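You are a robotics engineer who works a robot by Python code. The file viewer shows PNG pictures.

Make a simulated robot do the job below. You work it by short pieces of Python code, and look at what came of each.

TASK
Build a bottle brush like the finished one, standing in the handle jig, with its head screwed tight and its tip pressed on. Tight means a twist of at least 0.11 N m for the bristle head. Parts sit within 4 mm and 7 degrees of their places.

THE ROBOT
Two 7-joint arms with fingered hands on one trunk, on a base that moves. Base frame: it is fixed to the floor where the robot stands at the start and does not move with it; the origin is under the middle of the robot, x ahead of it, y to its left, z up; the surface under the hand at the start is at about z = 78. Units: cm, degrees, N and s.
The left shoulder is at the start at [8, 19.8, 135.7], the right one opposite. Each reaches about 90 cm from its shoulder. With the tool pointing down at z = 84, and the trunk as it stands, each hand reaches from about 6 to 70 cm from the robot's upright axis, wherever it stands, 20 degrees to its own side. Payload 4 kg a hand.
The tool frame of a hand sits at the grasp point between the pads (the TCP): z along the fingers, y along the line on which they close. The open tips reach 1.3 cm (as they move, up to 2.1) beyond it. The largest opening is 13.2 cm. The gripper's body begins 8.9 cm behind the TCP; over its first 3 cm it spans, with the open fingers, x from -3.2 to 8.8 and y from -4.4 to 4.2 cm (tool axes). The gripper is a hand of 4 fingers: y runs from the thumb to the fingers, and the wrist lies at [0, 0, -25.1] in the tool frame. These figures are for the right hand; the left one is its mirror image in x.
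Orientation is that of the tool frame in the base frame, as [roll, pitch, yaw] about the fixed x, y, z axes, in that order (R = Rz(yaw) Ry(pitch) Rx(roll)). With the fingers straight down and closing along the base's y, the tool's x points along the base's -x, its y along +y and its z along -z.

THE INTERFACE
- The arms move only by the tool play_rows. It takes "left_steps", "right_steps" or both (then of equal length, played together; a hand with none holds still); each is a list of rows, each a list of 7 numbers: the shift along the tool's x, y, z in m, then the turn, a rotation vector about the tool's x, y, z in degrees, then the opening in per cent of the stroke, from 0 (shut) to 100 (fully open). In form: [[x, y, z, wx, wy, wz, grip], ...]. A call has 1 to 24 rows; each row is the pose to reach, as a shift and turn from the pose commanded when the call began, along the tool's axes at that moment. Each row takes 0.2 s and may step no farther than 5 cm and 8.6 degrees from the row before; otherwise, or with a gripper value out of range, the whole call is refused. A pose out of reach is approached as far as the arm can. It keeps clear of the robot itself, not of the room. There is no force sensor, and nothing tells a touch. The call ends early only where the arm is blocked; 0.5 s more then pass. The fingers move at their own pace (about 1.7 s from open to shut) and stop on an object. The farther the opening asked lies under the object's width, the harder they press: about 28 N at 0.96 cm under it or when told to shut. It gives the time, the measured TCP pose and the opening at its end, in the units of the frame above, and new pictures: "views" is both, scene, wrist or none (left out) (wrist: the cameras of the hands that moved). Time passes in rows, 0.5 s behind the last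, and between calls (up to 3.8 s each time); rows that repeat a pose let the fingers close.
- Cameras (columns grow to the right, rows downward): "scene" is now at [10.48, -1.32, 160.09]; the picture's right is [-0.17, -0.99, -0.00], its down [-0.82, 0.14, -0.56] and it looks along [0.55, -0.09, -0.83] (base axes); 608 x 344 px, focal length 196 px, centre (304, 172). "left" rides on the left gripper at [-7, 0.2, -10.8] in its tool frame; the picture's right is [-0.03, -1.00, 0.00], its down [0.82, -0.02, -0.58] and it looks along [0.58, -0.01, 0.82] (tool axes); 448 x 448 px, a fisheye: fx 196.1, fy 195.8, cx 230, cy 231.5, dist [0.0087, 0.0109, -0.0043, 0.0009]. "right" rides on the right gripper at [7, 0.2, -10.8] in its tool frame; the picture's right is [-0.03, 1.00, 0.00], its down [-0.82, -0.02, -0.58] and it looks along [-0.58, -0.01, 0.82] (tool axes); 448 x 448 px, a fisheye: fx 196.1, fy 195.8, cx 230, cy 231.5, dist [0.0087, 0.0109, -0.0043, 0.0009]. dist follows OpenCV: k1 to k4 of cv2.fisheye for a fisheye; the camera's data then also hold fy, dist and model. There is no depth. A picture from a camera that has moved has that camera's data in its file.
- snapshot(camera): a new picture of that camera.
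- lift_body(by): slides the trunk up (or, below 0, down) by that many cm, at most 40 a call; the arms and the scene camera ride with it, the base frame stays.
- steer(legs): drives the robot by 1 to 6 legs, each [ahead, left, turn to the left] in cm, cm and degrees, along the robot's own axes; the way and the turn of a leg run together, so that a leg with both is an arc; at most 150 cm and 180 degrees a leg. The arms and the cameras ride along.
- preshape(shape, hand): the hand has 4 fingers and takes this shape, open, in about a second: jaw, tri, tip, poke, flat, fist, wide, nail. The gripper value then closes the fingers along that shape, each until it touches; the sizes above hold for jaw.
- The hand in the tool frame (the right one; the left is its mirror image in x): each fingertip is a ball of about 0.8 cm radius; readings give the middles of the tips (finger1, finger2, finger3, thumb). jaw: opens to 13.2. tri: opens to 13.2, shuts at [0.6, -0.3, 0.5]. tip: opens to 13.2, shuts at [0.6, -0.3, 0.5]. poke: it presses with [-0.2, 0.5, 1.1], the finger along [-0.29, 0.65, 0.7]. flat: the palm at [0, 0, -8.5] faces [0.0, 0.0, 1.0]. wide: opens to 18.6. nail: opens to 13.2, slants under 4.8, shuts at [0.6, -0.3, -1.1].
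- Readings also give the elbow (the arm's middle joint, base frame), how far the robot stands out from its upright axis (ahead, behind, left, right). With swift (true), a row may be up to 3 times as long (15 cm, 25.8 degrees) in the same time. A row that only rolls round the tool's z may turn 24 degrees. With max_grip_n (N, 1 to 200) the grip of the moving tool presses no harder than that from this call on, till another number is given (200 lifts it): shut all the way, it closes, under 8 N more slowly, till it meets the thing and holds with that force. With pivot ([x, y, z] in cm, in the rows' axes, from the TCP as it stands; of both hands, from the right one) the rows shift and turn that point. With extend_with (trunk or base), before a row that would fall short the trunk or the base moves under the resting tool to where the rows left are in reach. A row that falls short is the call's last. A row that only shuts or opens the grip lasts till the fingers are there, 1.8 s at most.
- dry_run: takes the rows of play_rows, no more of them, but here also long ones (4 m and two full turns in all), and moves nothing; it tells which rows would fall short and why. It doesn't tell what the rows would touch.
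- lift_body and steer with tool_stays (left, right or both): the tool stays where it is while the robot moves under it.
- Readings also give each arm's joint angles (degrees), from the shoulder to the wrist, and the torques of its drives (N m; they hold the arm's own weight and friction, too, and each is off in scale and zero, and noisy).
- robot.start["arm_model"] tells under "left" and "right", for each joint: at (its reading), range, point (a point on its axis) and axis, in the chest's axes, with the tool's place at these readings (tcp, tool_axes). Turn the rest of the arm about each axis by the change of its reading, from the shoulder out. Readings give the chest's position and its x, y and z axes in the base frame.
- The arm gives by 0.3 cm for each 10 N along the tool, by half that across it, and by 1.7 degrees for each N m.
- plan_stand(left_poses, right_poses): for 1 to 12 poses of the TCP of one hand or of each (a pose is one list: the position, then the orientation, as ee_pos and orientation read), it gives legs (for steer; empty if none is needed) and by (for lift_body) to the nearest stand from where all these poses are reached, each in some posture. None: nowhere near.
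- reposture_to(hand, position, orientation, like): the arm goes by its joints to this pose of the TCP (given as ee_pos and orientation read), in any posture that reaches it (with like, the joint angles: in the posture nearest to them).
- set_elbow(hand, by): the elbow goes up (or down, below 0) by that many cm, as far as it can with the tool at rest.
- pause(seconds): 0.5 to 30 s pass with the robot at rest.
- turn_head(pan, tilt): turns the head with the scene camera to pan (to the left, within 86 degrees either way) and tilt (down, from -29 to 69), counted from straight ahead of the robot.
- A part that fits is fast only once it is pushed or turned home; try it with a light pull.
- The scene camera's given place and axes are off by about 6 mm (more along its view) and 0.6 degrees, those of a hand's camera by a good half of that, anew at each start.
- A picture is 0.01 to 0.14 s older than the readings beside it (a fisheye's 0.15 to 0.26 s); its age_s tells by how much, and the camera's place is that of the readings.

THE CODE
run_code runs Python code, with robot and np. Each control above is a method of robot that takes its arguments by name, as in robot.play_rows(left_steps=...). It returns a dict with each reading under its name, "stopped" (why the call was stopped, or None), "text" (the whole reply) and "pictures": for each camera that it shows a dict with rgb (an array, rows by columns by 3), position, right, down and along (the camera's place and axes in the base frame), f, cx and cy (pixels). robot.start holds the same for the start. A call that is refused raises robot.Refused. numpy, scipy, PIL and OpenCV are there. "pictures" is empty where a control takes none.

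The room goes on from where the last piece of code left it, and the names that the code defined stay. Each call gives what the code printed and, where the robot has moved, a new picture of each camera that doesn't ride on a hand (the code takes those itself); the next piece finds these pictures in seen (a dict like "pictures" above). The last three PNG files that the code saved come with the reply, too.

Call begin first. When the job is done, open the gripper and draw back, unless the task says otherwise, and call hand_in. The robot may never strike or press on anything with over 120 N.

Request:
begin()

```text
The code runs in /workdir/runs/start0.
time: 0.0
left_ee_pos: [38.8, 2.67, 98.94]
left_orientation: [179.9, 0.1, -179.9]
left_opening: 13.2
left_shape: jaw
left_fingertips: [[-1.77, 7.34, 0.5], [1.88, 7.36, 0.44], [1.87, -7.36, 0.56], [-1.85, -7.36, 0.49]]
left_joint angles: [-28.9, -31.0, 80.1, 68.9, 106.4, 163.3, -134.7]
left_joint torques: [-1.55, 7.54, 12.32, 5.25, 0.19, -0.19, 0.13]
left_elbow: [13.62, 16.76, 113.03]
right_ee_pos: [32.91, -20.74, 101.04]
right_orientation: [-179.9, 0.0, 179.9]
right_opening: 13.2
right_shape: jaw
right_fingertips: [[1.74, 7.33, 0.46], [-1.78, 7.37, 0.55], [-1.76, -7.39, 0.57], [1.83, -7.44, 0.5]]
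right_joint angles: [2.0, -63.1, 91.7, 89.5, 105.8, 163.9, 13.8]
right_joint torques: [0.57, 2.72, 8.72, 5.76, -0.02, 0.06, 0.05]
right_elbow: [4.23, -19.58, 114.94]
trunk travel left (down, up): [-76.6, 7.4]
robot x, y, heading: [0.2, -0.26, -0.2]
stands out: [48.2, 27.5, 31.7, 28.9]
chest position: [0.13, 0.0, 135.69]
chest axes: [[1.0, 0.0, -0.0009], [0.0, 1.0, 0.0004], [0.0009, -0.0004, 1.0]]
head pan, tilt: [-9.8, 56.0]
at 0 s; pictures: scene
```

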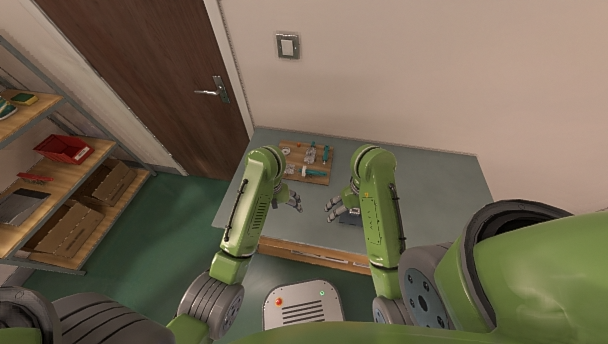

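```python
from PIL import Image
import json
print(robot.start.keys())
print(robot.start['text'])
print(json.dumps(robot.start['arm_model'],default=str))
def save(p,name,scale=1,crop=None):
    im=Image.fromarray(p['rgb'].astype(np.uint8))
    if crop: im=im.crop(crop)
    if scale!=1: im=im.resize((int(im.width*scale),int(im.height*scale)),Image.LANCZOS)
    im.save(name)
for c in ['left','right','scene']:
    r=robot.snapshot(camera=c)
    p=r['pictures'][c]
    print({k:v for k,v in p.items() if k!='rgb'})
    if c=='scene': save(p,c+'.png',5,(230,110,430,260))
    else: save(p,c+'.png',2)
```

```text
dict_keys(['stopped', 'text', 'time', 'left_ee_pos', 'left_orientation', 'left_opening', 'left_shape', 'left_fingertips', 'left_joint angles', 'left_joint torques', 'left_elbow', 'right_ee_pos', 'right_orientation', 'right_opening', 'right_shape', 'right_fingertips', 'right_joint angles', 'right_joint torques', 'right_elbow', 'trunk travel left (down, up)', 'robot x, y, heading', 'stands out', 'chest position', 'chest axes', 'head pan, tilt', 'pictures', 'arm_model'])
time: 0.0
left_ee_pos: [38.8, 2.67, 98.94]
left_orientation: [179.9, 0.1, -179.9]
left_opening: 13.2
left_shape: jaw
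left_fingertips: [[-1.77, 7.34, 0.5], [1.88, 7.36, 0.44], [1.87, -7.36, 0.56], [-1.85, -7.36, 0.49]]
left_joint angles: [-28.9, -31.0, 80.1, 68.9, 106.4, 163.3, -134.7]
left_joint torques: [-1.55, 7.54, 12.32, 5.25, 0.19, -0.19, 0.13]
left_elbow: [13.62, 16.76, 113.03]
right_ee_pos: [32.91, -20.74, 101.04]
right_orientation: [-179.9, 0.0, 179.9]
right_opening: 13.2
right_shape: jaw
right_fingertips: [[1.74, 7.33, 0.46], [-1.78, 7.37, 0.55], [-1.76, -7.39, 0.57], [1.83, -7.44, 0.5]]
right_joint angles: [2.0, -63.1, 91.7, 89.5, 105.8, 163.9, 13.8]
right_joint torques: [0.57, 2.72, 8.72, 5.76, -0.02, 0.06, 0.05]
right_elbow: [4.23, -19.58, 114.94]
trunk travel left (down, up): [-76.6, 7.4]
robot x, y, heading: [0.2, -0.26, -0.2]
stands out: [48.2, 27.5, 31.7, 28.9]
chest position: [0.13, 0.0, 135.69]
chest axes: [[1.0, 0.0, -0.0009], [0.0, 1.0, 0.0004], [0.0009, -0.0004, 1.0]]
head pan, tilt: [-9.8, 56.0]
{"left": {"at": [-28.94, -31.04, 80.09, 68.87, 106.38, 163.28, -134.68], "range": [[-107.0, 107.0], [-66.0, 124.0], [-26.0, 95.0], [2.0, 147.0], [-164.0, 164.0], [-164.0, 164.0], [-172.0, 172.0]], "point": [[7.86, 19.8, 10.02], [7.87, 19.8, 0.01], [0.31, 23.99, -14.38], [13.48, 16.7, -22.66], [22.51, 11.71, -21.26], [38.54, 2.85, -11.53], [38.55, 2.84, -18.53]], "axis": [[-0.0009, 0.0004, 1.0], [-0.4839, -0.8751, -0.0001], [-0.4839, -0.8751, -0.0001], [-0.4839, -0.8751, -0.0001], [-0.7729, 0.4274, -0.4691], [-0.6095, 0.6159, 0.4992], [-0.0011, 0.0005, 1.0]], "slides": [false, false, false, false, false, false, false], "tcp": [38.57, 2.83, -36.66], "tool_axes": [[-1.0, -0.0002, -0.0011], [-0.0002, 1.0, -0.0005], [0.0011, -0.0005, -1.0]]}, "right": {"at": [2.01, -63.09, 91.68, 89.47, 105.83, 163.87, 13.82], "range": [[-107.0, 107.0], [-66.0, 124.0], [-26.0, 95.0], [2.0, 147.0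], [-164.0, 164.0], [-164.0, 164.0], [-172.0, 172.0]], "point": [[7.86, -19.7, 10.03], [7.87, -19.7, 0.03], [-7.09, -19.18, -7.59], [4.12, -19.58, -20.6], [14.42, -19.94, -19.18], [32.71, -20.58, -9.4], [32.72, -20.58, -16.4]], "axis": [[0.0009, -0.0004, -1.0], [-0.035, -0.9994, 0.0003], [-0.035, -0.9994, 0.0003], [-0.035, -0.9994, 0.0003], [0.8815, -0.0307, 0.4712], [0.8415, 0.2067, -0.4992], [0.0012, -0.0003, -1.0]], "slides": [false, false, false, false, false, false, false], "tcp": [32.74, -20.58, -34.53], "tool_axes": [[-1.0, 0.0001, -0.0012], [0.0001, 1.0, -0.0003], [0.0012, -0.0003, -1.0]]}}
{'position': array([ 45.77,   2.93, 109.62]), 'right': array([ 0.0236, -0.9997, -0.0014]), 'down': array([-0.8155, -0.0201,  0.5783]), 'along': array([-0.5782, -0.0125, -0.8158]), 'f': 196.1, 'cx': 230.0, 'cy': 231.5, 'fy': 195.8, 'dist': array([ 0.0087,  0.0109, -0.0043,  0.0009]), 'model': 'fisheye', 'age_s': 0.243}
{'position': array([ 25.93, -20.62, 111.88]), 'right': array([ 2.510e-02,  9.997e-01, -2.000e-04]), 'down': array([ 0.8172, -0.0204,  0.5759]), 'along': array([ 0.5757, -0.0146, -0.8175]), 'f': 196.1, 'cx': 230.0, 'cy': 231.5, 'fy': 195.8, 'dist': array([ 0.0087,  0.0109, -0.0043,  0.0009]), 'model': 'fisheye', 'age_s': 0.187}
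{'position': array([ 10.48,  -1.32, 160.09]), 'right': array([-1.702e-01, -9.854e-01, -2.000e-04]), 'down': array([-0.8174,  0.1413, -0.5585]), 'along': array([ 0.5504, -0.0949, -0.8295]), 'f': 196.4, 'cx': 304.0, 'cy': 172.0, 'age_s': 0.033}
at 0 s; pictures: left.png, right.png, scene.png
```

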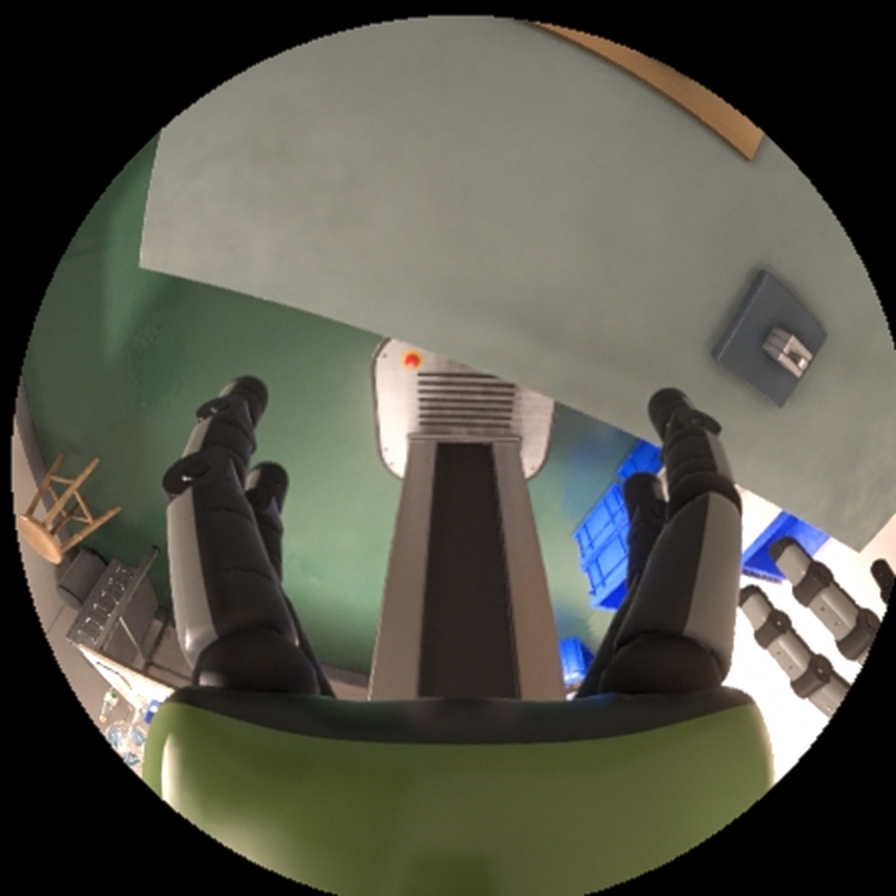

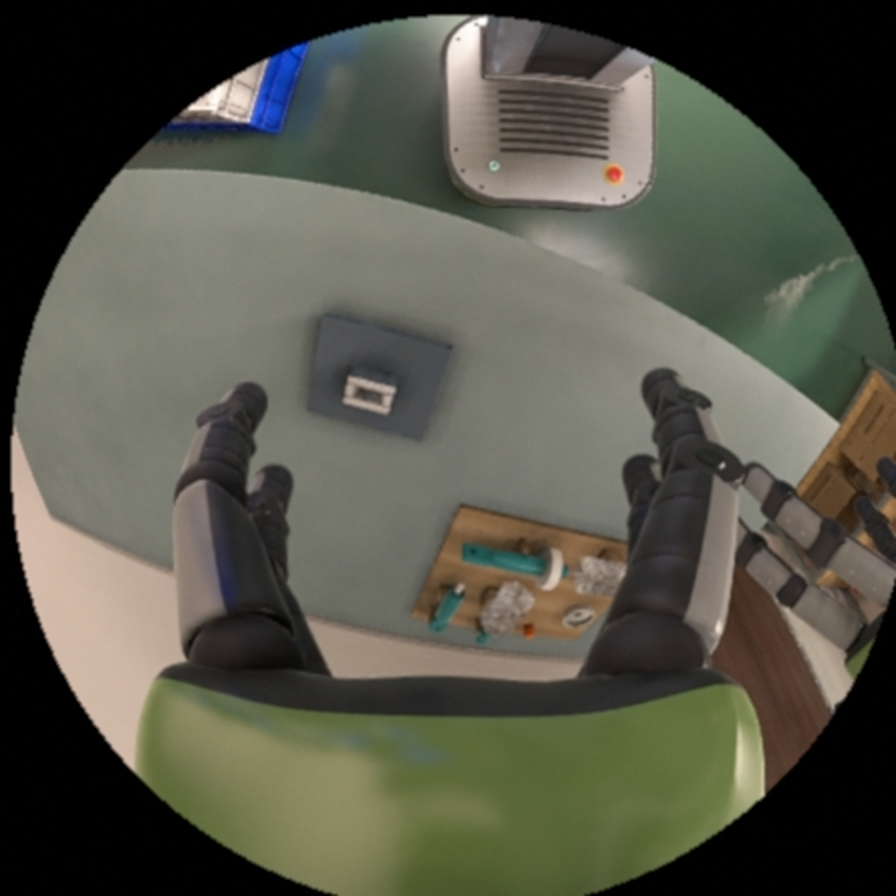

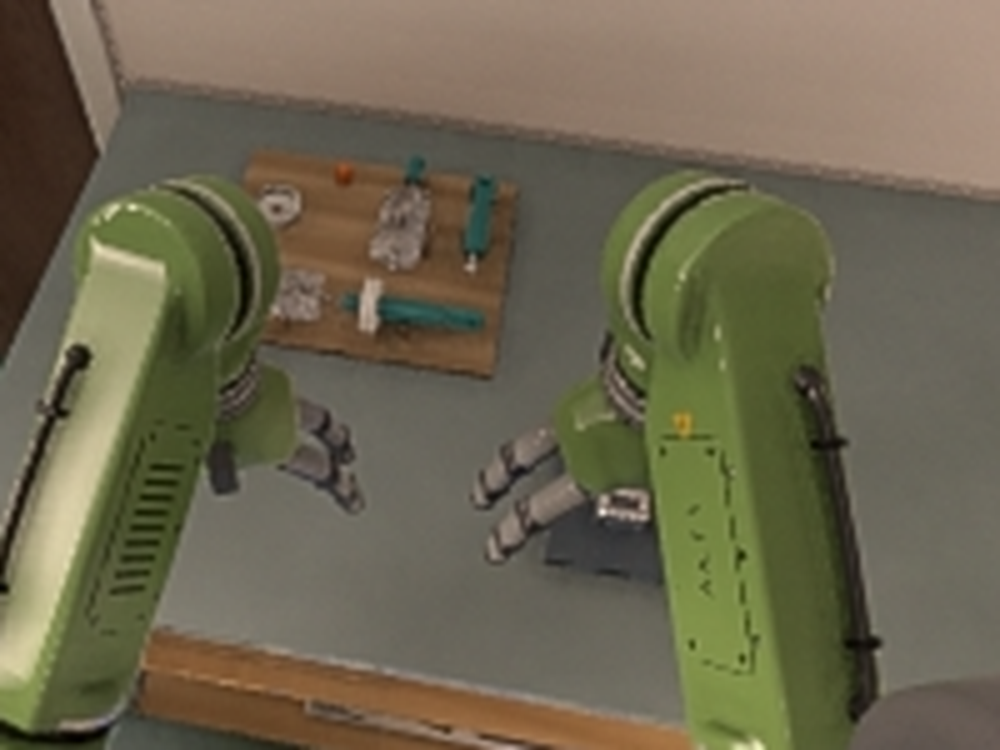

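```python
import cv2
from scipy.spatial.transform import Rotation as Rot
from PIL import ImageDraw
np.set_printoptions(precision=2,suppress=True,linewidth=150)
def ray(p,u,v):
    if p.get('model')=='fisheye':
        x=(u-p['cx'])/p['f']; y=(v-p['cy'])/p['fy']
        td=np.hypot(x,y); t=td; k=p['dist']
        for _ in range(20):
            t=td/(1+k[0]*t**2+k[1]*t**4+k[2]*t**6+k[3]*t**8)
        s=np.sin(t)/td if td>1e-9 else 1
        d=np.array([x*s,y*s,np.cos(t)])
    else:
        d=np.array([(u-p['cx'])/p['f'],(v-p['cy'])/p['f'],1.])
    w=d[0]*np.array(p['right'])+d[1]*np.array(p['down'])+d[2]*np.array(p['along'])
    return w/np.linalg.norm(w)
def onz(p,u,v,z):
    d=ray(p,u,v); o=np.array(p['position']); return o+d*(z-o[2])/d[2]
def proj(p,P):
    P=np.asarray(P,float); q=P-np.array(p['position'])
    x=q@np.array(p['right']); y=q@np.array(p['down']); z=q@np.array(p['along'])
    if p.get('model')=='fisheye':
        r=np.hypot(x,y); t=np.arctan2(r,z); k=p['dist']
        td=t*(1+k[0]*t**2+k[1]*t**4+k[2]*t**6+k[3]*t**8)
        r=np.maximum(r,1e-9)
        return np.stack([p['cx']+p['f']*td*x/r,p['cy']+p['fy']*td*y/r],-1)
    return np.stack([p['cx']+p['f']*x/z,p['cy']+p['f']*y/z],-1)
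def tri(obs):
    A=np.zeros((3,3)); b=np.zeros(3)
    for p,u,v in obs:
        d=ray(p,u,v); M=np.eye(3)-np.outer(d,d); A+=M; b+=M@np.array(p['position'])
    X=np.linalg.solve(A,b)
    return X,[np.round(proj(p,X)-[u,v],1) for p,u,v in obs]
S={}
def snap(c):
    r=robot.snapshot(camera=c); return r['pictures'][c]
pl=snap('left'); pr=snap('right'); ps=snap('scene')
for n,(u,v) in dict(j1=(323,314),j2=(452,346),j3=(421,439),j4=(308,408),t1=(461,505),t2=(413,613),t3=(575,640),handle=(448,607),head=(507,606),tip=(528,630),ring=(578,617),edge1=(125,170),edge2=(640,290),edge3=(830,420),far=(52,517)).items():
    print(n,onz(pr,u/2,v/2,78.5))
print(tri([(pr,369/2,395/2),(pl,795/2,355/2)]))
print(tri([(pr,461/2,505/2),(pl,752/2,159/2),(ps,230+493/5,110+375/5)]))
```

```text
j1 [ 33.05 -32.89  78.5 ]
j2 [ 36.79 -21.6   78.5 ]
j3 [ 46.39 -25.05  78.5 ]
j4 [ 42.34 -36.21  78.5 ]
t1 [ 55.26 -21.25  78.5 ]
t2 [ 77.48 -29.14  78.5 ]
t3 [88.41 -1.78 78.5 ]
handle [ 75.75 -23.67  78.5 ]
head [ 75.86 -14.83  78.5 ]
tip [ 83.49 -10.84  78.5 ]
ring [80.45 -2.88 78.5 ]
edge1 [ 14.31 -52.4   78.5 ]
edge2 [31.11 -4.84 78.5 ]
edge3 [43.61 28.61 78.5 ]
far [  60.41 -101.52   78.5 ]
(array([ 39.44, -28.53,  82.06]), [array([ 0.8, -1.2]), array([ 1.1, -0.5])])
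(array([ 55.46, -21.21,  78.33]), [array([0.2, 0.2]), array([-1. ,  0.6]), array([ 0.3, -0.4])])
at 0 s; pictures: none, as the robot has not moved
```

```python
def Rof(o): return Rot.from_euler('xyz',o,degrees=True).as_matrix()
def eul(R): return Rot.from_matrix(R).as_euler('xyz',degrees=True)
def Rz(a): return Rot.from_euler('z',a,degrees=True).as_matrix()
def Ry(a): return Rot.from_euler('y',a,degrees=True).as_matrix()
def Rx(a): return Rot.from_euler('x',a,degrees=True).as_matrix()
last=dict(robot.start)
CMD={}; GR={'left':100,'right':100}
def upd(r):
    last.update({k:v for k,v in r.items() if k!='pictures'}); return r
def meas(h): return np.array(last[h+'_ee_pos'],float),Rof(last[h+'_orientation'])
def sync(h=None):
    for k in ([h] if h else ['left','right']): CMD[k]=meas(k)
sync()
def mkrows(h,poses,grips):
    p0,R0=CMD[h]; rows=[]
    for (p,R),g in zip(poses,grips):
        rows.append([float(x) for x in list(R0.T@(np.array(p)-p0)/100)+list(Rot.from_matrix(R0.T@R).as_rotvec(degrees=True))+[g]])
    return rows
def interp(p0,R0,p,R,step=3.5,astep=7,n=None):
    rv=Rot.from_matrix(R0.T@R).as_rotvec(degrees=True)
    if n is None: n=max(1,int(np.ceil(max(np.linalg.norm(p-p0)/step,np.linalg.norm(rv)/astep))))
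    return [(p0+(p-p0)*i/n,R0@Rot.from_rotvec(rv*i/n,degrees=True).as_matrix()) for i in range(1,n+1)]
def show(h):
    p,R=meas(h); pc,Rc=CMD[h]
    print(h,'t',last['time'],'pos',p,'ori',np.array(last[h+'_orientation']),'open',last[h+'_opening'],'err',p-pc,Rot.from_matrix(R@Rc.T).as_rotvec(degrees=True),'q',last[h+'_joint angles'])
def play(h,poses,g=None,quiet=False,**kw):
    if g is not None: GR[h]=g
    i=0
    while i<len(poses):
        ch=poses[i:i+20]; i+=20
        r=upd(robot.play_rows(**{h+'_steps':mkrows(h,ch,[GR[h]]*len(ch))},**kw))
        if r['stopped']:
            print('STOPPED',r['stopped']); print(r['text']); sync(h); return r
        CMD[h]=(np.array(ch[-1][0],float),ch[-1][1])
    if not quiet: show(h)
    return r
def move(h,p=None,R=None,g=None,step=3.5,astep=7,hold=0,**kw):
    p0,R0=CMD[h]
    p=p0 if p is None else np.array(p,float); R=R0 if R is None else R
    ps=interp(p0,R0,p,R,step,astep); ps+= [ps[-1]]*hold
    return play(h,ps,g,**kw)
def dry(h,poses):
    r=robot.dry_run(**{h+'_steps':mkrows(h,poses,[GR[h]]*len(poses))}); print(r['text']); return r
DOWN=Rof([180,0,180])
dry('right',[(np.array([60,-12,100.]),Rz(-20)@Ry(15)@DOWN)])
dry('left',[(np.array([35,30,105.]),DOWN)])
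print(Rz(-20)@Ry(15)@DOWN)
```

```text
right hand would fall short: row 1 (row 1: joint 3, 6 at its end (1 is at the shoulder); short by 24.9 cm and 22.0 degrees; another posture of the arm reaches the last pose; with extend_with the robot looks for a place from which the rows are in reach)
right fingertips at the last pose, as now bent (base frame): [[60.7, -4.2, 100.1], [63.9, -5.4, 99.1], [58.9, -19.3, 99.1], [55.6, -18.2, 100.0]]
left hand would fall short: row 1 (row 1: joint 3, 6 at its end (1 is at the shoulder); short by 14.0 cm and 0.0 degrees; no clear posture reaches the last pose from here; it does with the base -14.1 cm ahead and 14.1 to the left; it does with the tool turned by [30.0, 0.0, 0.0] degrees about the base axes; with extend_with the robot looks for a place from which the rows are in reach)
left fingertips at the last pose, as now bent (base frame): [[36.7, 37.5, 104.5], [33.1, 37.5, 104.5], [33.1, 22.7, 104.5], [36.7, 22.7, 104.5]]
[[-0.91  0.34 -0.24]
 [ 0.33  0.94  0.09]
 [ 0.26  0.   -0.97]]
at 0 s; pictures: scene
```

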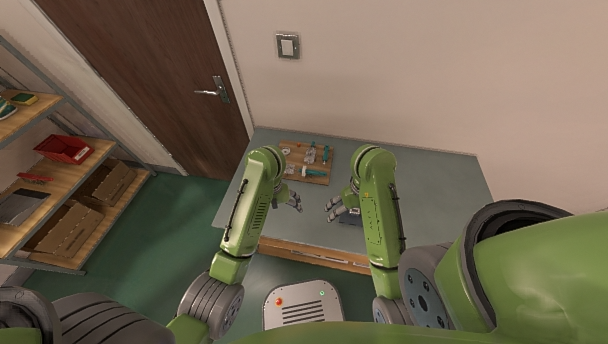

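```python
from scipy.optimize import least_squares
AM=robot.start['arm_model']
def rotax(a,t):
    K=np.array([[0,-a[2],a[1]],[a[2],0,-a[0]],[-a[1],a[0],0]]); return np.eye(3)+np.sin(t)*K+(1-np.cos(t))*K@K
MOD={h:dict(at=np.array(AM[h]['at']),rng=np.array(AM[h]['range']),pt=np.array(AM[h]['point']),ax=np.array(AM[h]['axis'])/np.linalg.norm(AM[h]['axis'],axis=1)[:,None],tcp=np.array(AM[h]['tcp']),R=np.array(AM[h]['tool_axes']).T) for h in AM}
def chest(): return np.array(last['chest position'],float),np.array(last['chest axes'],float).T
def fk(h,q,ch=None,full=False):
    m=MOD[h]; R=np.eye(3); t=np.zeros(3); pts=[]; axs=[]
    cp,cR=ch if ch is not None else chest()
    for i in range(7):
        pts.append(cp+cR@(R@m['pt'][i]+t)); axs.append(cR@R@m['ax'][i])
        Ri=rotax(m['ax'][i],np.radians(q[i]-m['at'][i])); ti=m['pt'][i]-Ri@m['pt'][i]
        t=R@ti+t; R=R@Ri
    P=cp+cR@(R@m['tcp']+t); RR=cR@R@m['R']
    if full: return P,RR,np.array(pts),np.array(axs)
    return P,RR
def ik(h,p,R,q0,ch=None,marg=3,it=80):
    m=MOD[h]; lo=m['rng'][:,0]+marg; hi=m['rng'][:,1]-marg
    q=np.clip(np.array(q0,float),lo,hi)
    for k in range(it):
        P,RR,pts,axs=fk(h,q,ch,True)
        e=np.r_[p-P,20*Rot.from_matrix(R@RR.T).as_rotvec()]
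        if np.linalg.norm(e)<0.02: break
        J=np.r_[np.cross(axs,P-pts).T,20*axs.T]
        free=np.ones(7,bool)
        for _ in range(4):
            Jf=J*free
            dq=np.degrees(Jf.T@np.linalg.solve(Jf@Jf.T+1.0*np.eye(6),e))
            bad=((q<=lo)&(dq<0))|((q>=hi)&(dq>0))
            if not bad.any(): break
            free&=~bad
        mx=np.abs(dq).max()
        if mx>15: dq*=15/mx
        q=np.clip(q+dq,lo,hi)
    return q,np.linalg.norm(e)
rs=np.random.RandomState(0)
def iks(h,p,R,ch=None,n=30,marg=5):
    m=MOD[h]; out=[]
    for i in range(n):
        q0=m['rng'][:,0]+rs.rand(7)*(m['rng'][:,1]-m['rng'][:,0]); q0[0]*=0.5
        q,e=ik(h,np.array(p,float),R,q0,ch,marg)
        if e<0.1: out.append(q)
    return out
for h in ['left','right']:
    P,RR,pts,axs=fk(h,last[h+'_joint angles'],full=True); print(P,eul(RR)); 
    P,RR,pts,axs=fk(h,np.zeros(7),full=True); print(P,eul(RR)); print(np.c_[pts,axs])
for q in iks('right',[60,-12,100.],Rz(-20)@Ry(15)@DOWN): print(q)
print()
for q in iks('right',[60,-12,85.],Rz(-20)@DOWN): print(q)
```

```text
[38.7   2.84 99.04] [-179.93    0.06 -179.97]
[ 7.99 19.81 46.48] [-180.     -0.01   90.  ]
[[  8.    19.8  145.71   0.     0.     1.  ]
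 [  8.    19.8  135.7   -0.    -1.    -0.  ]
 [  8.    19.81 118.91  -0.    -1.    -0.  ]
 [ 11.59  19.8  102.11  -0.    -1.    -0.  ]
 [  7.99  19.8   92.35   0.    -0.     1.  ]
 [  7.99  19.8   71.61  -0.    -0.87   0.5 ]
 [  7.99  19.81  64.61   0.    -0.     1.  ]]
[ 32.85 -20.56 101.15] [180.     0.05 180.  ]
[  8.02 -19.69  46.47] [-180.     -0.01   90.01]
[[  8.   -19.7  145.71  -0.    -0.    -1.  ]
 [  8.   -19.7  135.71   0.    -1.    -0.  ]
 [  8.   -19.7  118.91   0.    -1.    -0.  ]
 [ 11.61 -19.7  102.11   0.    -1.    -0.  ]
 [  8.01 -19.7   92.35  -0.     0.    -1.  ]
 [  8.01 -19.7   71.6    0.    -0.87  -0.5 ]
 [  8.01 -19.7   64.6   -0.     0.    -1.  ]]
[ -5.38  39.06  35.73  26.68 122.2  153.54  52.76]
[ -5.38  39.66  47.62   7.01 134.34 137.81  64.31]
[  -5.38   39.63   47.61    7.08   59.08 -137.85  -10.94]
[  -5.38   38.63   41.29   18.82   66.14 -146.86   -3.51]
[  -5.38   39.62   47.59    7.13   59.11 -137.89  -10.9 ]
[  -5.38   39.01   45.65   11.32   61.49 -141.03   -8.39]
[  -5.38   38.77   38.01   23.66   69.53 -150.88    0.02]
[ -5.38  39.56  32.6   30.62 119.03 157.25  49.68]
[ -5.38  38.67  40.09  20.62 126.47 148.33  56.87]
[ -5.38  39.58  47.6    7.2  134.23 137.96  64.22]
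[ -5.38  39.64  47.6    7.07 134.3  137.86  64.28]
[  -5.38   39.66   47.62    7.01   59.05 -137.8   -10.98]
[ -5.38  39.46  33.31  29.7  119.81 156.35  50.45]
[  -5.38   39.     36.31   25.87   71.19 -152.79    1.73]
[  -5.38   39.61   47.58    7.16   59.13 -137.91  -10.89]
[ -5.38  39.37  33.99  28.81 120.55 155.48  51.17]
[ -5.38  39.84  31.5   31.79 118.   158.4   48.69]

[  -8.42   44.23  -20.27   73.43   41.08 -120.31  -20.49]
[ -8.42  44.63 -21.    73.69 138.96 120.24  77.38]
[  -8.41   40.57  -13.24   70.23   41.24 -120.59  -20.34]
[  -8.41   19.81   43.28   23.54   32.99 -104.77  -28.59]
[ -8.42  20.67  52.88   7.   150.7   96.59  89.12]
[ -8.42  42.86 -17.67  72.29 138.83 120.48  77.24]
[ -8.42  42.09 -16.27  71.73 138.79 120.57  77.21]
[ -8.42  34.26  -0.3   63.18 139.12 119.97  77.53]
[  -8.41   20.98   36.11   32.54   35.02 -108.96  -26.56]
[ -8.41  20.62  52.94   7.    29.3  -96.57 -32.28]
[  -8.41   22.17   31.13   38.07   36.25 -111.41  -25.33]
[ -8.42  20.26  51.54   9.84 150.07  98.04  88.49]
[  -8.41   19.92   42.48   24.59   33.22 -105.27  -28.36]
[  -8.41   19.8    43.18   23.74   33.03 -104.87  -28.55]
[  -8.41   20.86   36.54   32.1    34.92 -108.77  -26.66]
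[ -8.42  22.25  30.8   38.43 143.66 111.6   82.06]
[ -8.42  21.36  34.29  34.68 144.5  109.95  82.91]
[  -8.41   44.63  -21.     73.69   41.03 -120.23  -20.55]
[  -8.41   44.63  -21.     73.68   41.03 -120.22  -20.55]
[ -8.42  19.72  44.92  21.17 147.54 103.65  85.96]
at 0 s; pictures: none, as the robot has not moved
```

```python
r=upd(robot.turn_head(pan=-15,tilt=69)); ps=r['pictures']['scene']
save(ps,'scene.png',3,(130,40,530,344))
print({k:v for k,v in ps.items() if k!='rgb'})
for uv in [(445,60),(655,70),(470,195),(635,205),(560,208),(487,78),(622,90)]:
    print(uv,[onz(pr,uv[0]/2,uv[1]/2,z)[:2] for z in (15,25,35)])
```

```text
{'position': array([  8.75,  -1.55, 158.61]), 'right': array([-0.26, -0.97, -0.  ]), 'down': array([-0.9 ,  0.24, -0.36]), 'along': array([ 0.35, -0.09, -0.93]), 'f': 196.4, 'cx': 304.0, 'cy': 172.0, 'age_s': 0.022}
(445, 60) [array([-14.96, -22.93]), array([-10.74, -22.69]), array([ -6.52, -22.45])]
(655, 70) [array([-18.23,  26.48]), array([-13.67,  21.62]), array([-9.11, 16.76])]
(470, 195) [array([ 19.52, -18.2 ]), array([ 20.18, -18.45]), array([ 20.84, -18.7 ])]
(635, 205) [array([19.11, 21.7 ]), array([19.81, 17.33]), array([20.51, 12.96])]
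(560, 208) [array([22.02,  2.75]), array([22.42,  0.34]), array([22.83, -2.07])]
(487, 78) [array([ -9.94, -13.77]), array([ -6.24, -14.47]), array([ -2.54, -15.18])]
(622, 90) [array([-10.46,  17.72]), array([-6.7 , 13.76]), array([-2.95,  9.8 ])]
at 1 s; pictures: scene, scene.png
```

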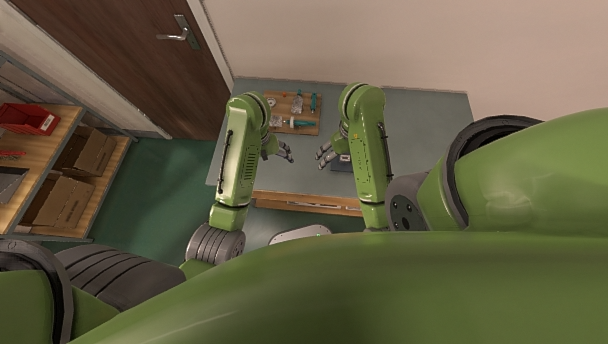

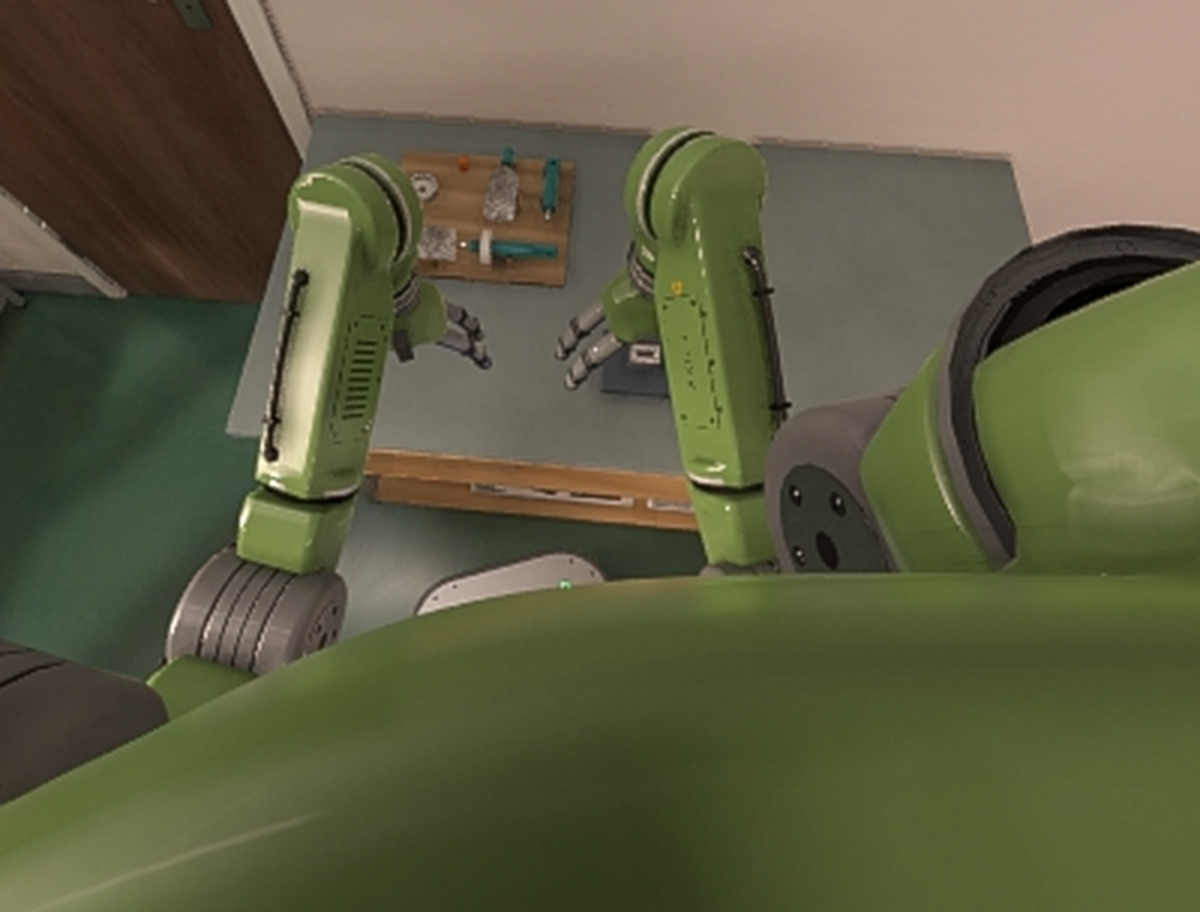

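```python
r=upd(robot.steer(legs=[[0,0,-19.3],[16,3,0]])); print(r['text']); sync()
r=upd(robot.turn_head(pan=5,tilt=58)); ps=r['pictures']['scene']
pr=snap('right'); save(pr,'right.png',2)
```

```text
time: 6.7
left_ee_pos: [45.42, -11.46, 98.93]
left_orientation: [-179.9, 0.0, 160.7]
left_opening: 13.2
left_shape: jaw
left_fingertips: [[-1.77, 7.34, 0.5], [1.88, 7.36, 0.44], [1.87, -7.36, 0.56], [-1.85, -7.36, 0.49]]
left_joint angles: [-29.0, -31.1, 80.2, 68.7, 106.3, 163.3, -134.7]
left_joint torques: [-1.72, 7.51, 12.29, 5.11, 0.18, -0.15, 0.11]
left_elbow: [26.28, 10.17, 112.83]
right_ee_pos: [32.01, -31.68, 101.07]
right_orientation: [-180.0, -0.1, 160.6]
right_opening: 13.2
right_shape: jaw
right_fingertips: [[1.74, 7.33, 0.46], [-1.78, 7.37, 0.55], [-1.76, -7.39, 0.57], [1.83, -7.44, 0.5]]
right_joint angles: [2.1, -63.1, 91.8, 89.4, 105.8, 163.9, 13.7]
right_joint torques: [0.68, 2.68, 8.72, 5.61, -0.04, 0.11, -0.03]
right_elbow: [5.41, -21.02, 114.9]
trunk travel left (down, up): [-76.6, 7.4]
robot x, y, heading: [7.96, -1.25, -19.4]
stands out: [48.2, 27.5, 31.7, 29.0]
chest position: [8.12, -1.32, 135.63]
chest axes: [[0.943, -0.3327, -0.0009], [0.3327, 0.943, 0.0003], [0.0008, -0.0006, 1.0]]
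head pan, tilt: [-15.0, 68.8]
stopped in leg 2: the robot was blocked (the scanner: something stands in the base's way); the commanded pose is now the measured one
at 8 s; pictures: scene, right.png
```

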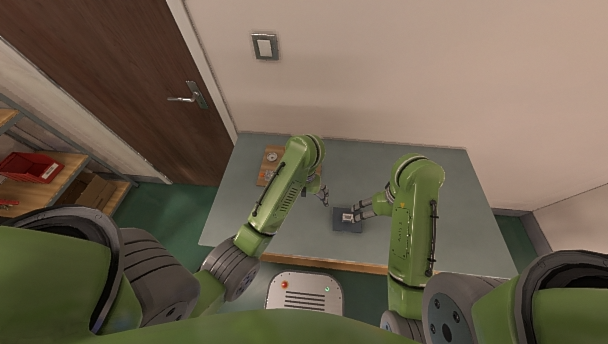

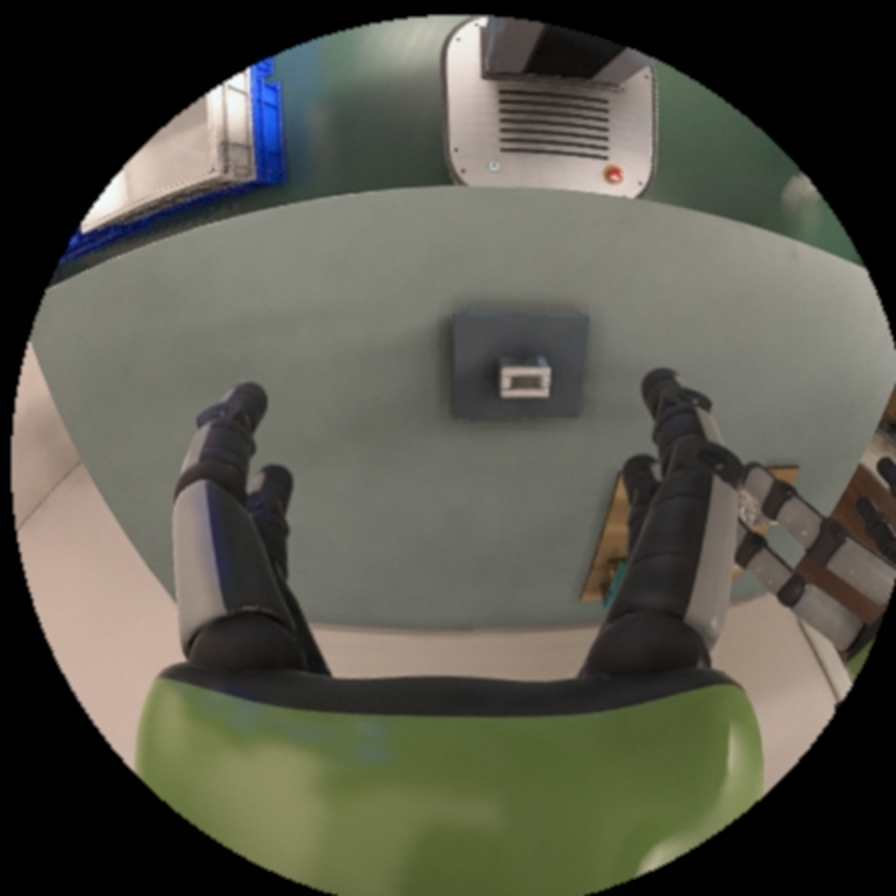

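```python
TH=-19.4; RT=Rz(TH)
def W(a,b=None,z=None):
    v=np.array([a,b,z],float) if b is not None else np.array(a,float)
    return v@RT.T
def T(p): return np.array(p)@RT
def RW(R): return RT@R
def showT(h):
    p,R=meas(h); print(h,'T pos',T(p),'T ori',eul(RT.T@R))
showT('left'); showT('right'); print(T(chest()[0]))
Rl=RW(Ry(-35)@DOWN); print(RT.T@Rl)
dry('left',[(W(66,12,92),Rl)])
```

```text
left T pos [46.66  4.28 98.93] T ori [-179.9    0.  -179.9]
right T pos [ 40.72 -19.26 101.07] T ori [-180.    -0.1  180. ]
[  8.1    1.45 135.63]
[[-0.82  0.    0.57]
 [ 0.    1.    0.  ]
 [-0.57  0.   -0.82]]
every row is in reach
left fingertips at the last pose, as now bent (base frame): [[70.3, -4.2, 92.7], [67.5, -3.2, 90.6], [62.6, -17.1, 90.6], [65.4, -18.1, 92.6]]
at 8 s; pictures: scene
```

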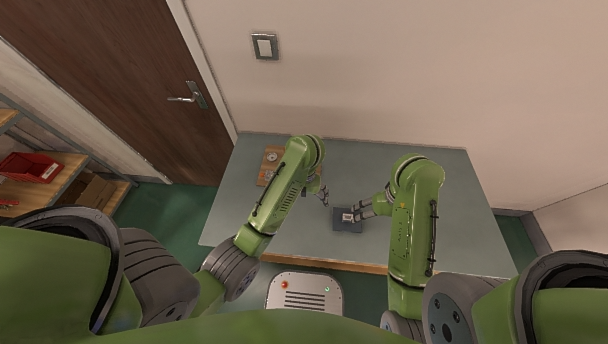

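```python
move('left',W(66,12,92),Rl)
S['a1']=snap('left'); save(S['a1'],'left.png',2.5)
```

```text
left t 10.4 pos [ 66.34 -10.5   91.96] ori [180.   34.7 160.5] open 13.2 err [ 0.1   0.1  -0.04] [ 0.1   0.28 -0.1 ] q [-14.3, -12.9, 38.8, 84.0, 144.8, 90.7, -103.1]
at 10 s; pictures: scene, left.png
```

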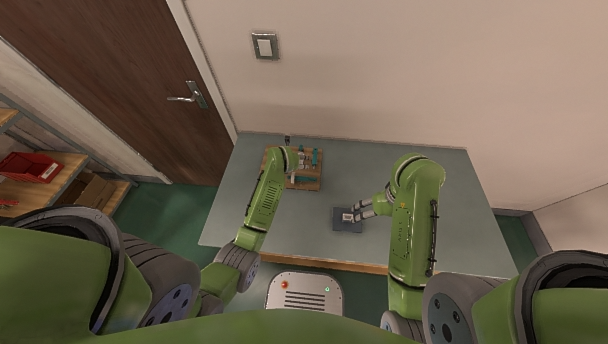

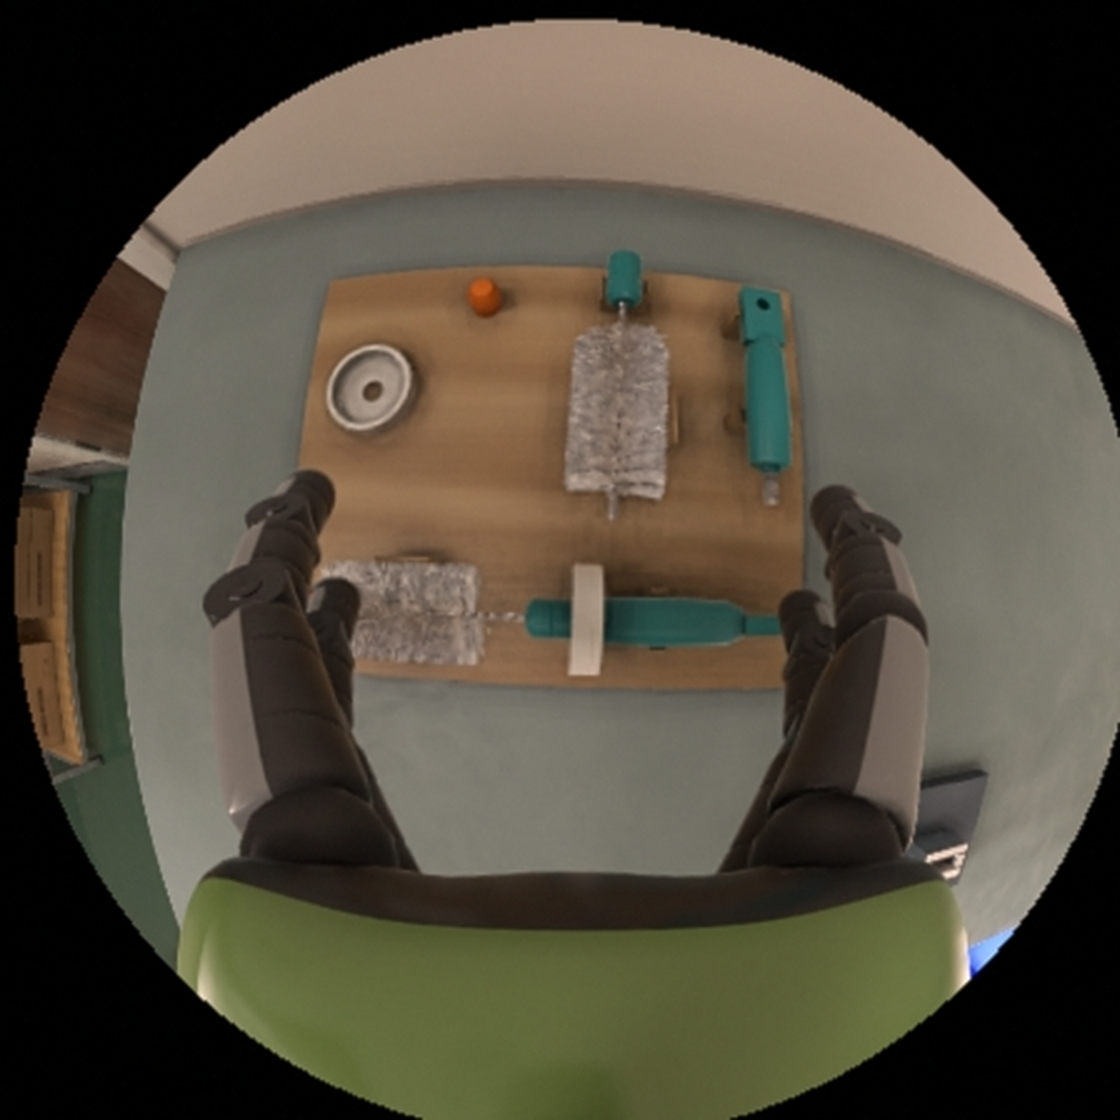

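```python
def ortho(p,z,a0,a1,b0,b1,res=40):
    # image: rows = a descending, cols = b descending
    A,B=np.meshgrid(np.arange(a1,a0,-1/res),np.arange(b1,b0,-1/res),indexing='ij')
    P=W(np.stack([A,B,np.full_like(A,z)],-1)); uv=proj(p,P).astype(np.float32)
    im=cv2.remap(p['rgb'].astype(np.uint8),uv[...,0]-OFF,uv[...,1]-OFF,cv2.INTER_CUBIC)
    im=Image.fromarray(im); d=ImageDraw.Draw(im)
    for a in range(int(np.ceil(a0)),int(a1)+1):
        y=(a1-a)*res; d.line([(0,y),(10,y)],fill='yellow'); d.text((12,y-5),str(a),fill='yellow')
    for b in range(int(np.ceil(b0)),int(b1)+1):
        x=(b1-b)*res; d.line([(x,0),(x,10)],fill='yellow'); d.text((x-5,12),str(b),fill='yellow')
    for a in range(int(np.ceil(a0)),int(a1)+1):
        for b in range(int(np.ceil(b0)),int(b1)+1):
            x=(b1-b)*res;y=(a1-a)*res; d.ellipse([x-1,y-1,x+1,y+1],fill='yellow')
    return im
OFF=0.0
move('left',W(72,3,90.5),Rl); S['a2']=snap('left')
move('left',W(72,21,90.5),Rl); S['a3']=snap('left')
move('left',W(58,19,91),Rl); S['a4']=snap('left')
for k in ['a2','a3','a4']: save(S[k],k+'.png',3,(50,20,420,330))
```

```text
left t 12.3 pos [ 68.91 -21.16  90.53] ori [180.   34.7 160.4] open 13.2 err [ 0.   -0.07  0.03] [ 0.1   0.28 -0.2 ] q [-23.7, 6.4, 31.0, 65.9, 141.5, 84.6, -90.2]
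left t 14.0 pos [74.73 -4.29 90.62] ori [180.   34.7 160.4] open 13.2 err [-0.16 -0.18  0.12] [ 0.1   0.28 -0.2 ] q [-0.5, -2.7, 35.0, 73.5, 155.5, 84.2, -114.0]
left t 16.1 pos [60.94 -1.26 91.17] ori [180.   34.7 160.5] open 13.2 err [-0.08  0.08  0.17] [ 0.1   0.28 -0.1 ] q [-4.6, -31.0, 40.6, 99.5, 151.3, 88.4, -111.5]
at 16 s; pictures: scene, a2.png, a3.png, a4.png
```

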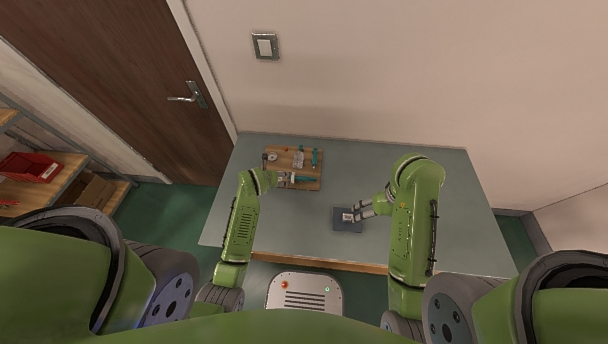

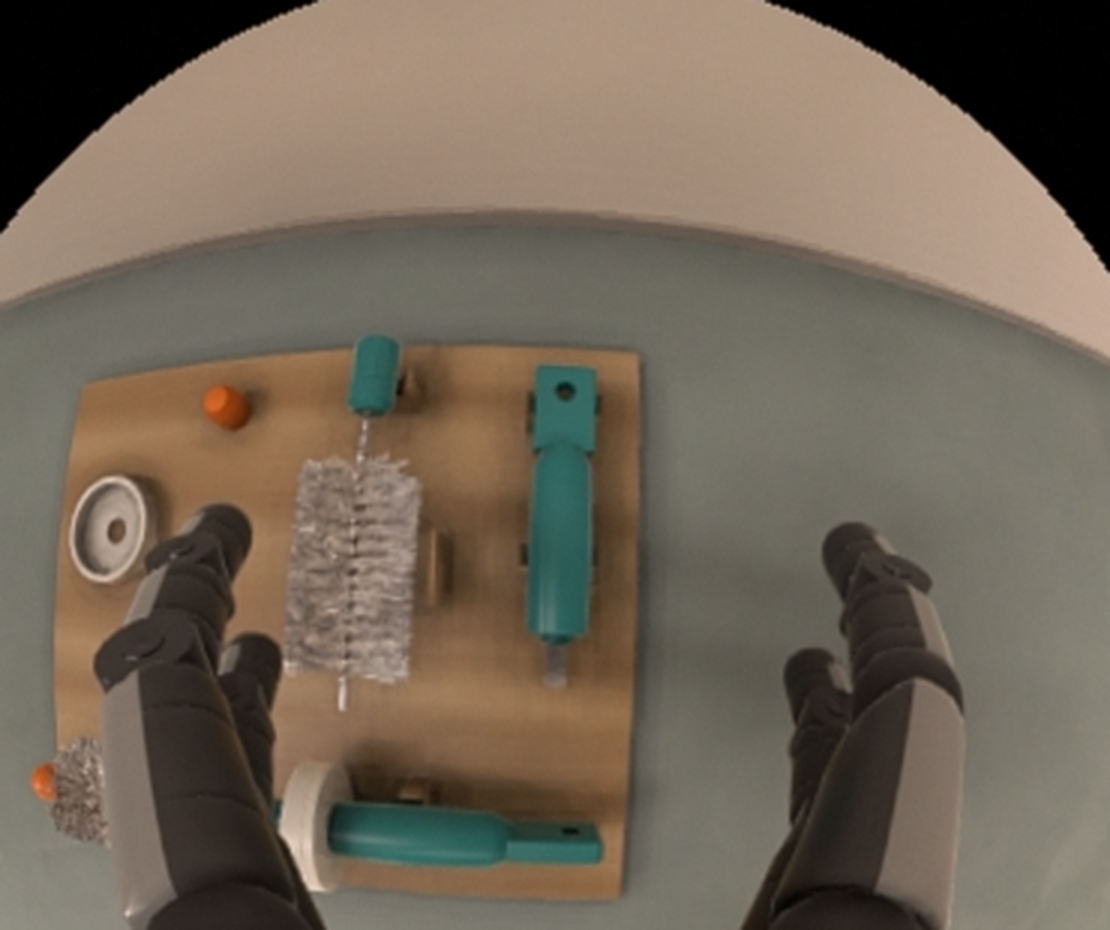

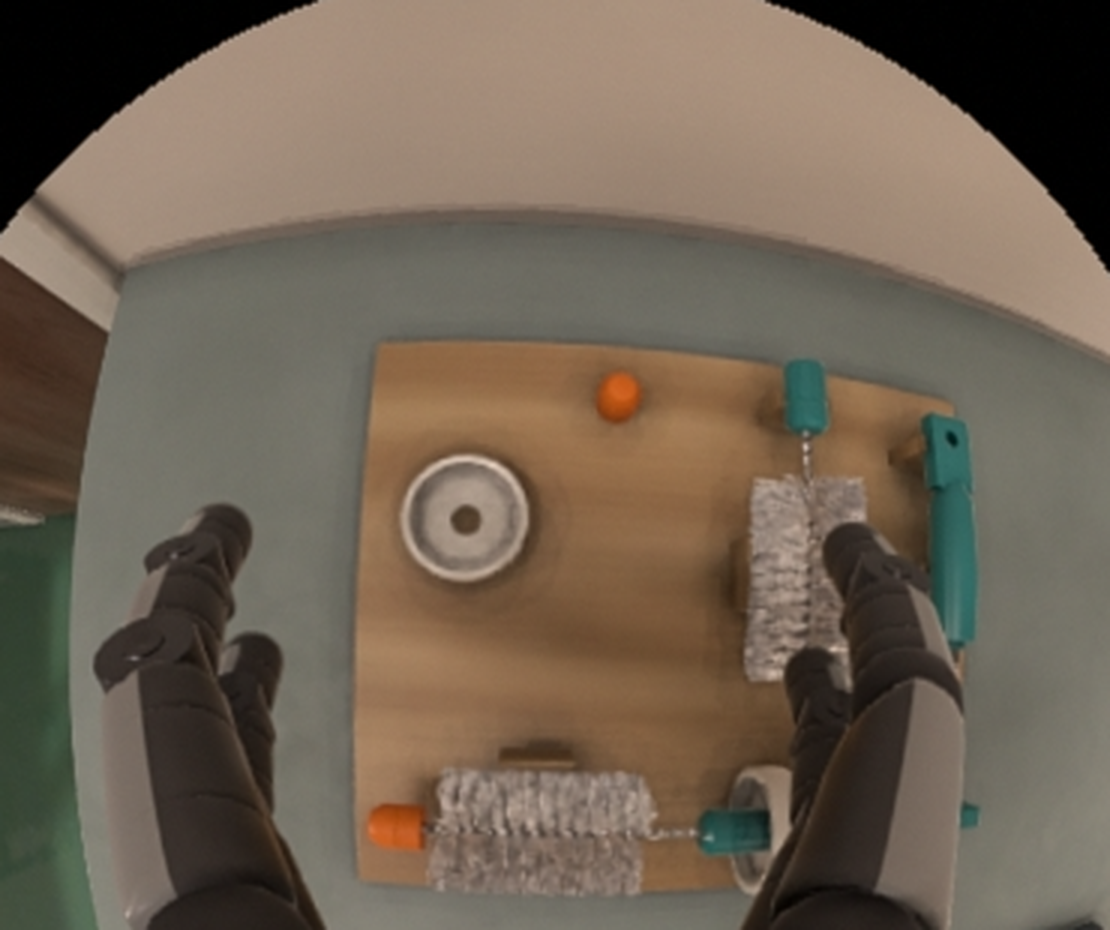

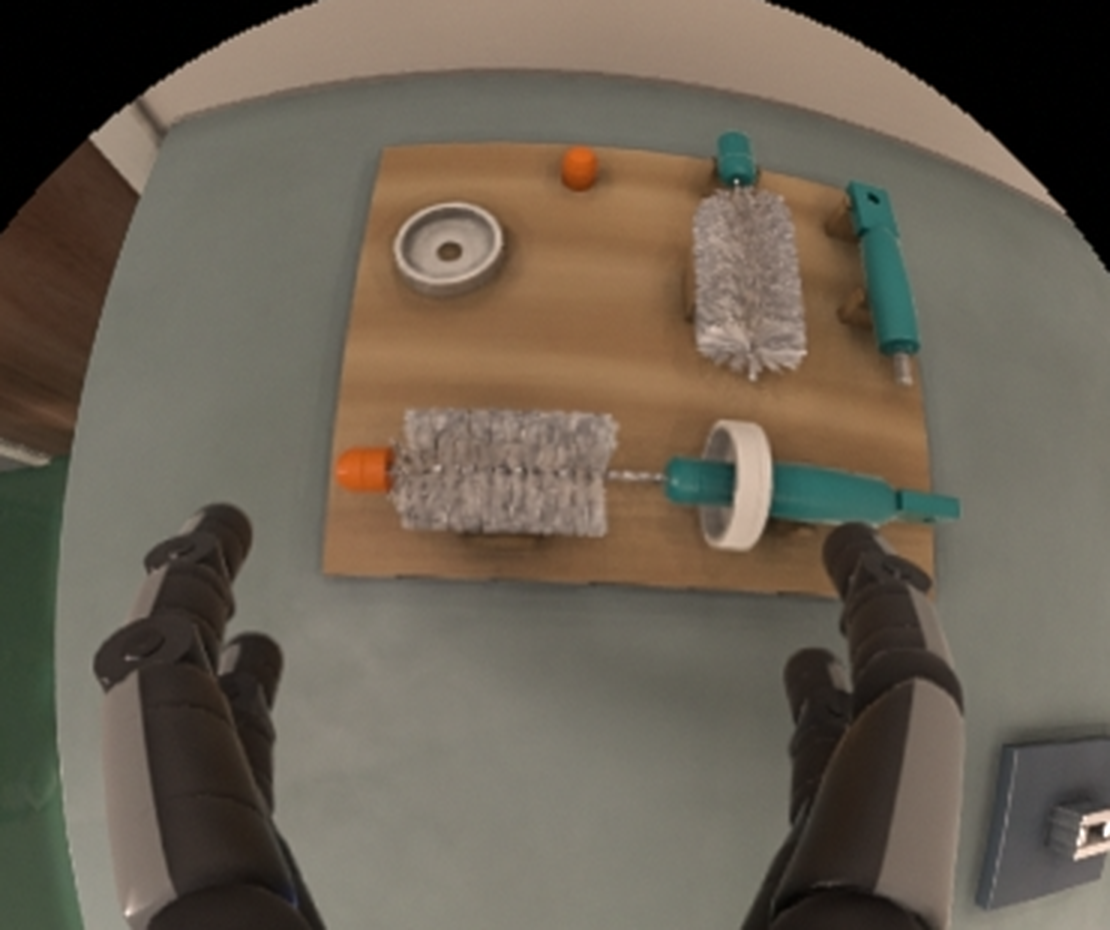

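```python
OFF=0.5
VW={'a1':(2.5,0,0),'a2':(3,50,20),'a3':(3,50,20),'a4':(3,50,20)}
def ob(k,u,v):
    s,x,y=VW[k]; return (S[k],x+u/s,y+v/s)
def triT(**kw):
    X,e=tri([ob(k,*uv) for k,uv in kw.items()]); return T(X),e
F=dict(hole=dict(a1=(763,303),a2=(565,391),a3=(952,439),a4=(874,198)),
stud=dict(a1=(770,503),a2=(556,686),a4=(906,384)),
wire=dict(a1=(612,518),a2=(343,709),a4=(753,378)),
ghole=dict(a1=(372,391),a2=(117,530),a3=(465,519),a4=(450,251)),
tfl=dict(a1=(329,281),a2=(82,386),a3=(378,344),a4=(384,149)),
tfr=dict(a1=(790,291),a2=(639,353),a3=(953,402)),
tnl=dict(a3=(358,880),a4=(323,573)),
tnr=dict(a2=(622,897),a4=(934,597)),
tip=dict(a1=(485,297),a2=(227,406),a3=(619,396),a4=(579,168)),
ferr=dict(a1=(624,279),a2=(375,376),a3=(806,397),a4=(735,157)),
ftip=dict(a3=(369,826),a4=(337,470)),
fend=dict(a2=(602,843),a3=(978,815),a4=(959,508)),
)
for n,f in F.items(): print(n,*triT(**f))
ortho(S['a2'],83,64,86,-3,17,45).save('o1.png')
ortho(S['a3'],80,64,86,10,30,45).save('o2.png')
ortho(S['a4'],83,56,70,-4,30,36).save('o3.png')
```

```text
hole [80.57  1.94 82.17] [array([0.2, 0.7]), array([0.7, 0.9]), array([ 0.8, -0.3]), array([-1.3, -0.9])]
stud [69.4   2.11 81.74] [array([0.7, 0.4]), array([0.6, 0.9]), array([-1.1, -1. ])]
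wire [68.33 10.17 81.84] [array([0.4, 0.3]), array([0.6, 0.8]), array([-0.9, -1. ])]
ghole [76.06 23.71 79.21] [array([0.5, 0.1]), array([0.3, 0.7]), array([ 0.8, -0.2]), array([-1.4, -0.6])]
tfl [84.56 28.21 78.92] [array([0.6, 0.5]), array([0.3, 0.5]), array([ 0.5, -0.2]), array([-1.2, -0.9])]
tfr [84.27 -1.57 78.68] [array([-0.7,  0.2]), array([0.3, 0.3]), array([ 0.4, -0.3])]
tnl [59.83 28.67 78.65] [array([ 0.9, -0.1]), array([-0.9,  0.1])]
tnr [59.5  -1.16 78.76] [array([0.1, 0.1]), array([-0.1, -0.1])]
tip [81.56 17.34 79.75] [array([0.2, 0.2]), array([0.5, 0.8]), array([ 0.6, -0.3]), array([-1. , -0.7])]
ferr [81.52  9.55 81.8 ] [array([0.3, 0.2]), array([0.1, 0.6]), array([ 0.8, -0.5]), array([-0.9, -0.1])]
ftip [63.7  27.11 81.78] [array([ 0.7, -0.1]), array([-0.7,  0. ])]
fend [63.39  0.25 82.43] [array([0.8, 1.9]), array([ 0.4, -0.7]), array([-1.2, -0.7])]
at 16 s; pictures: o1.png, o2.png, o3.png
```

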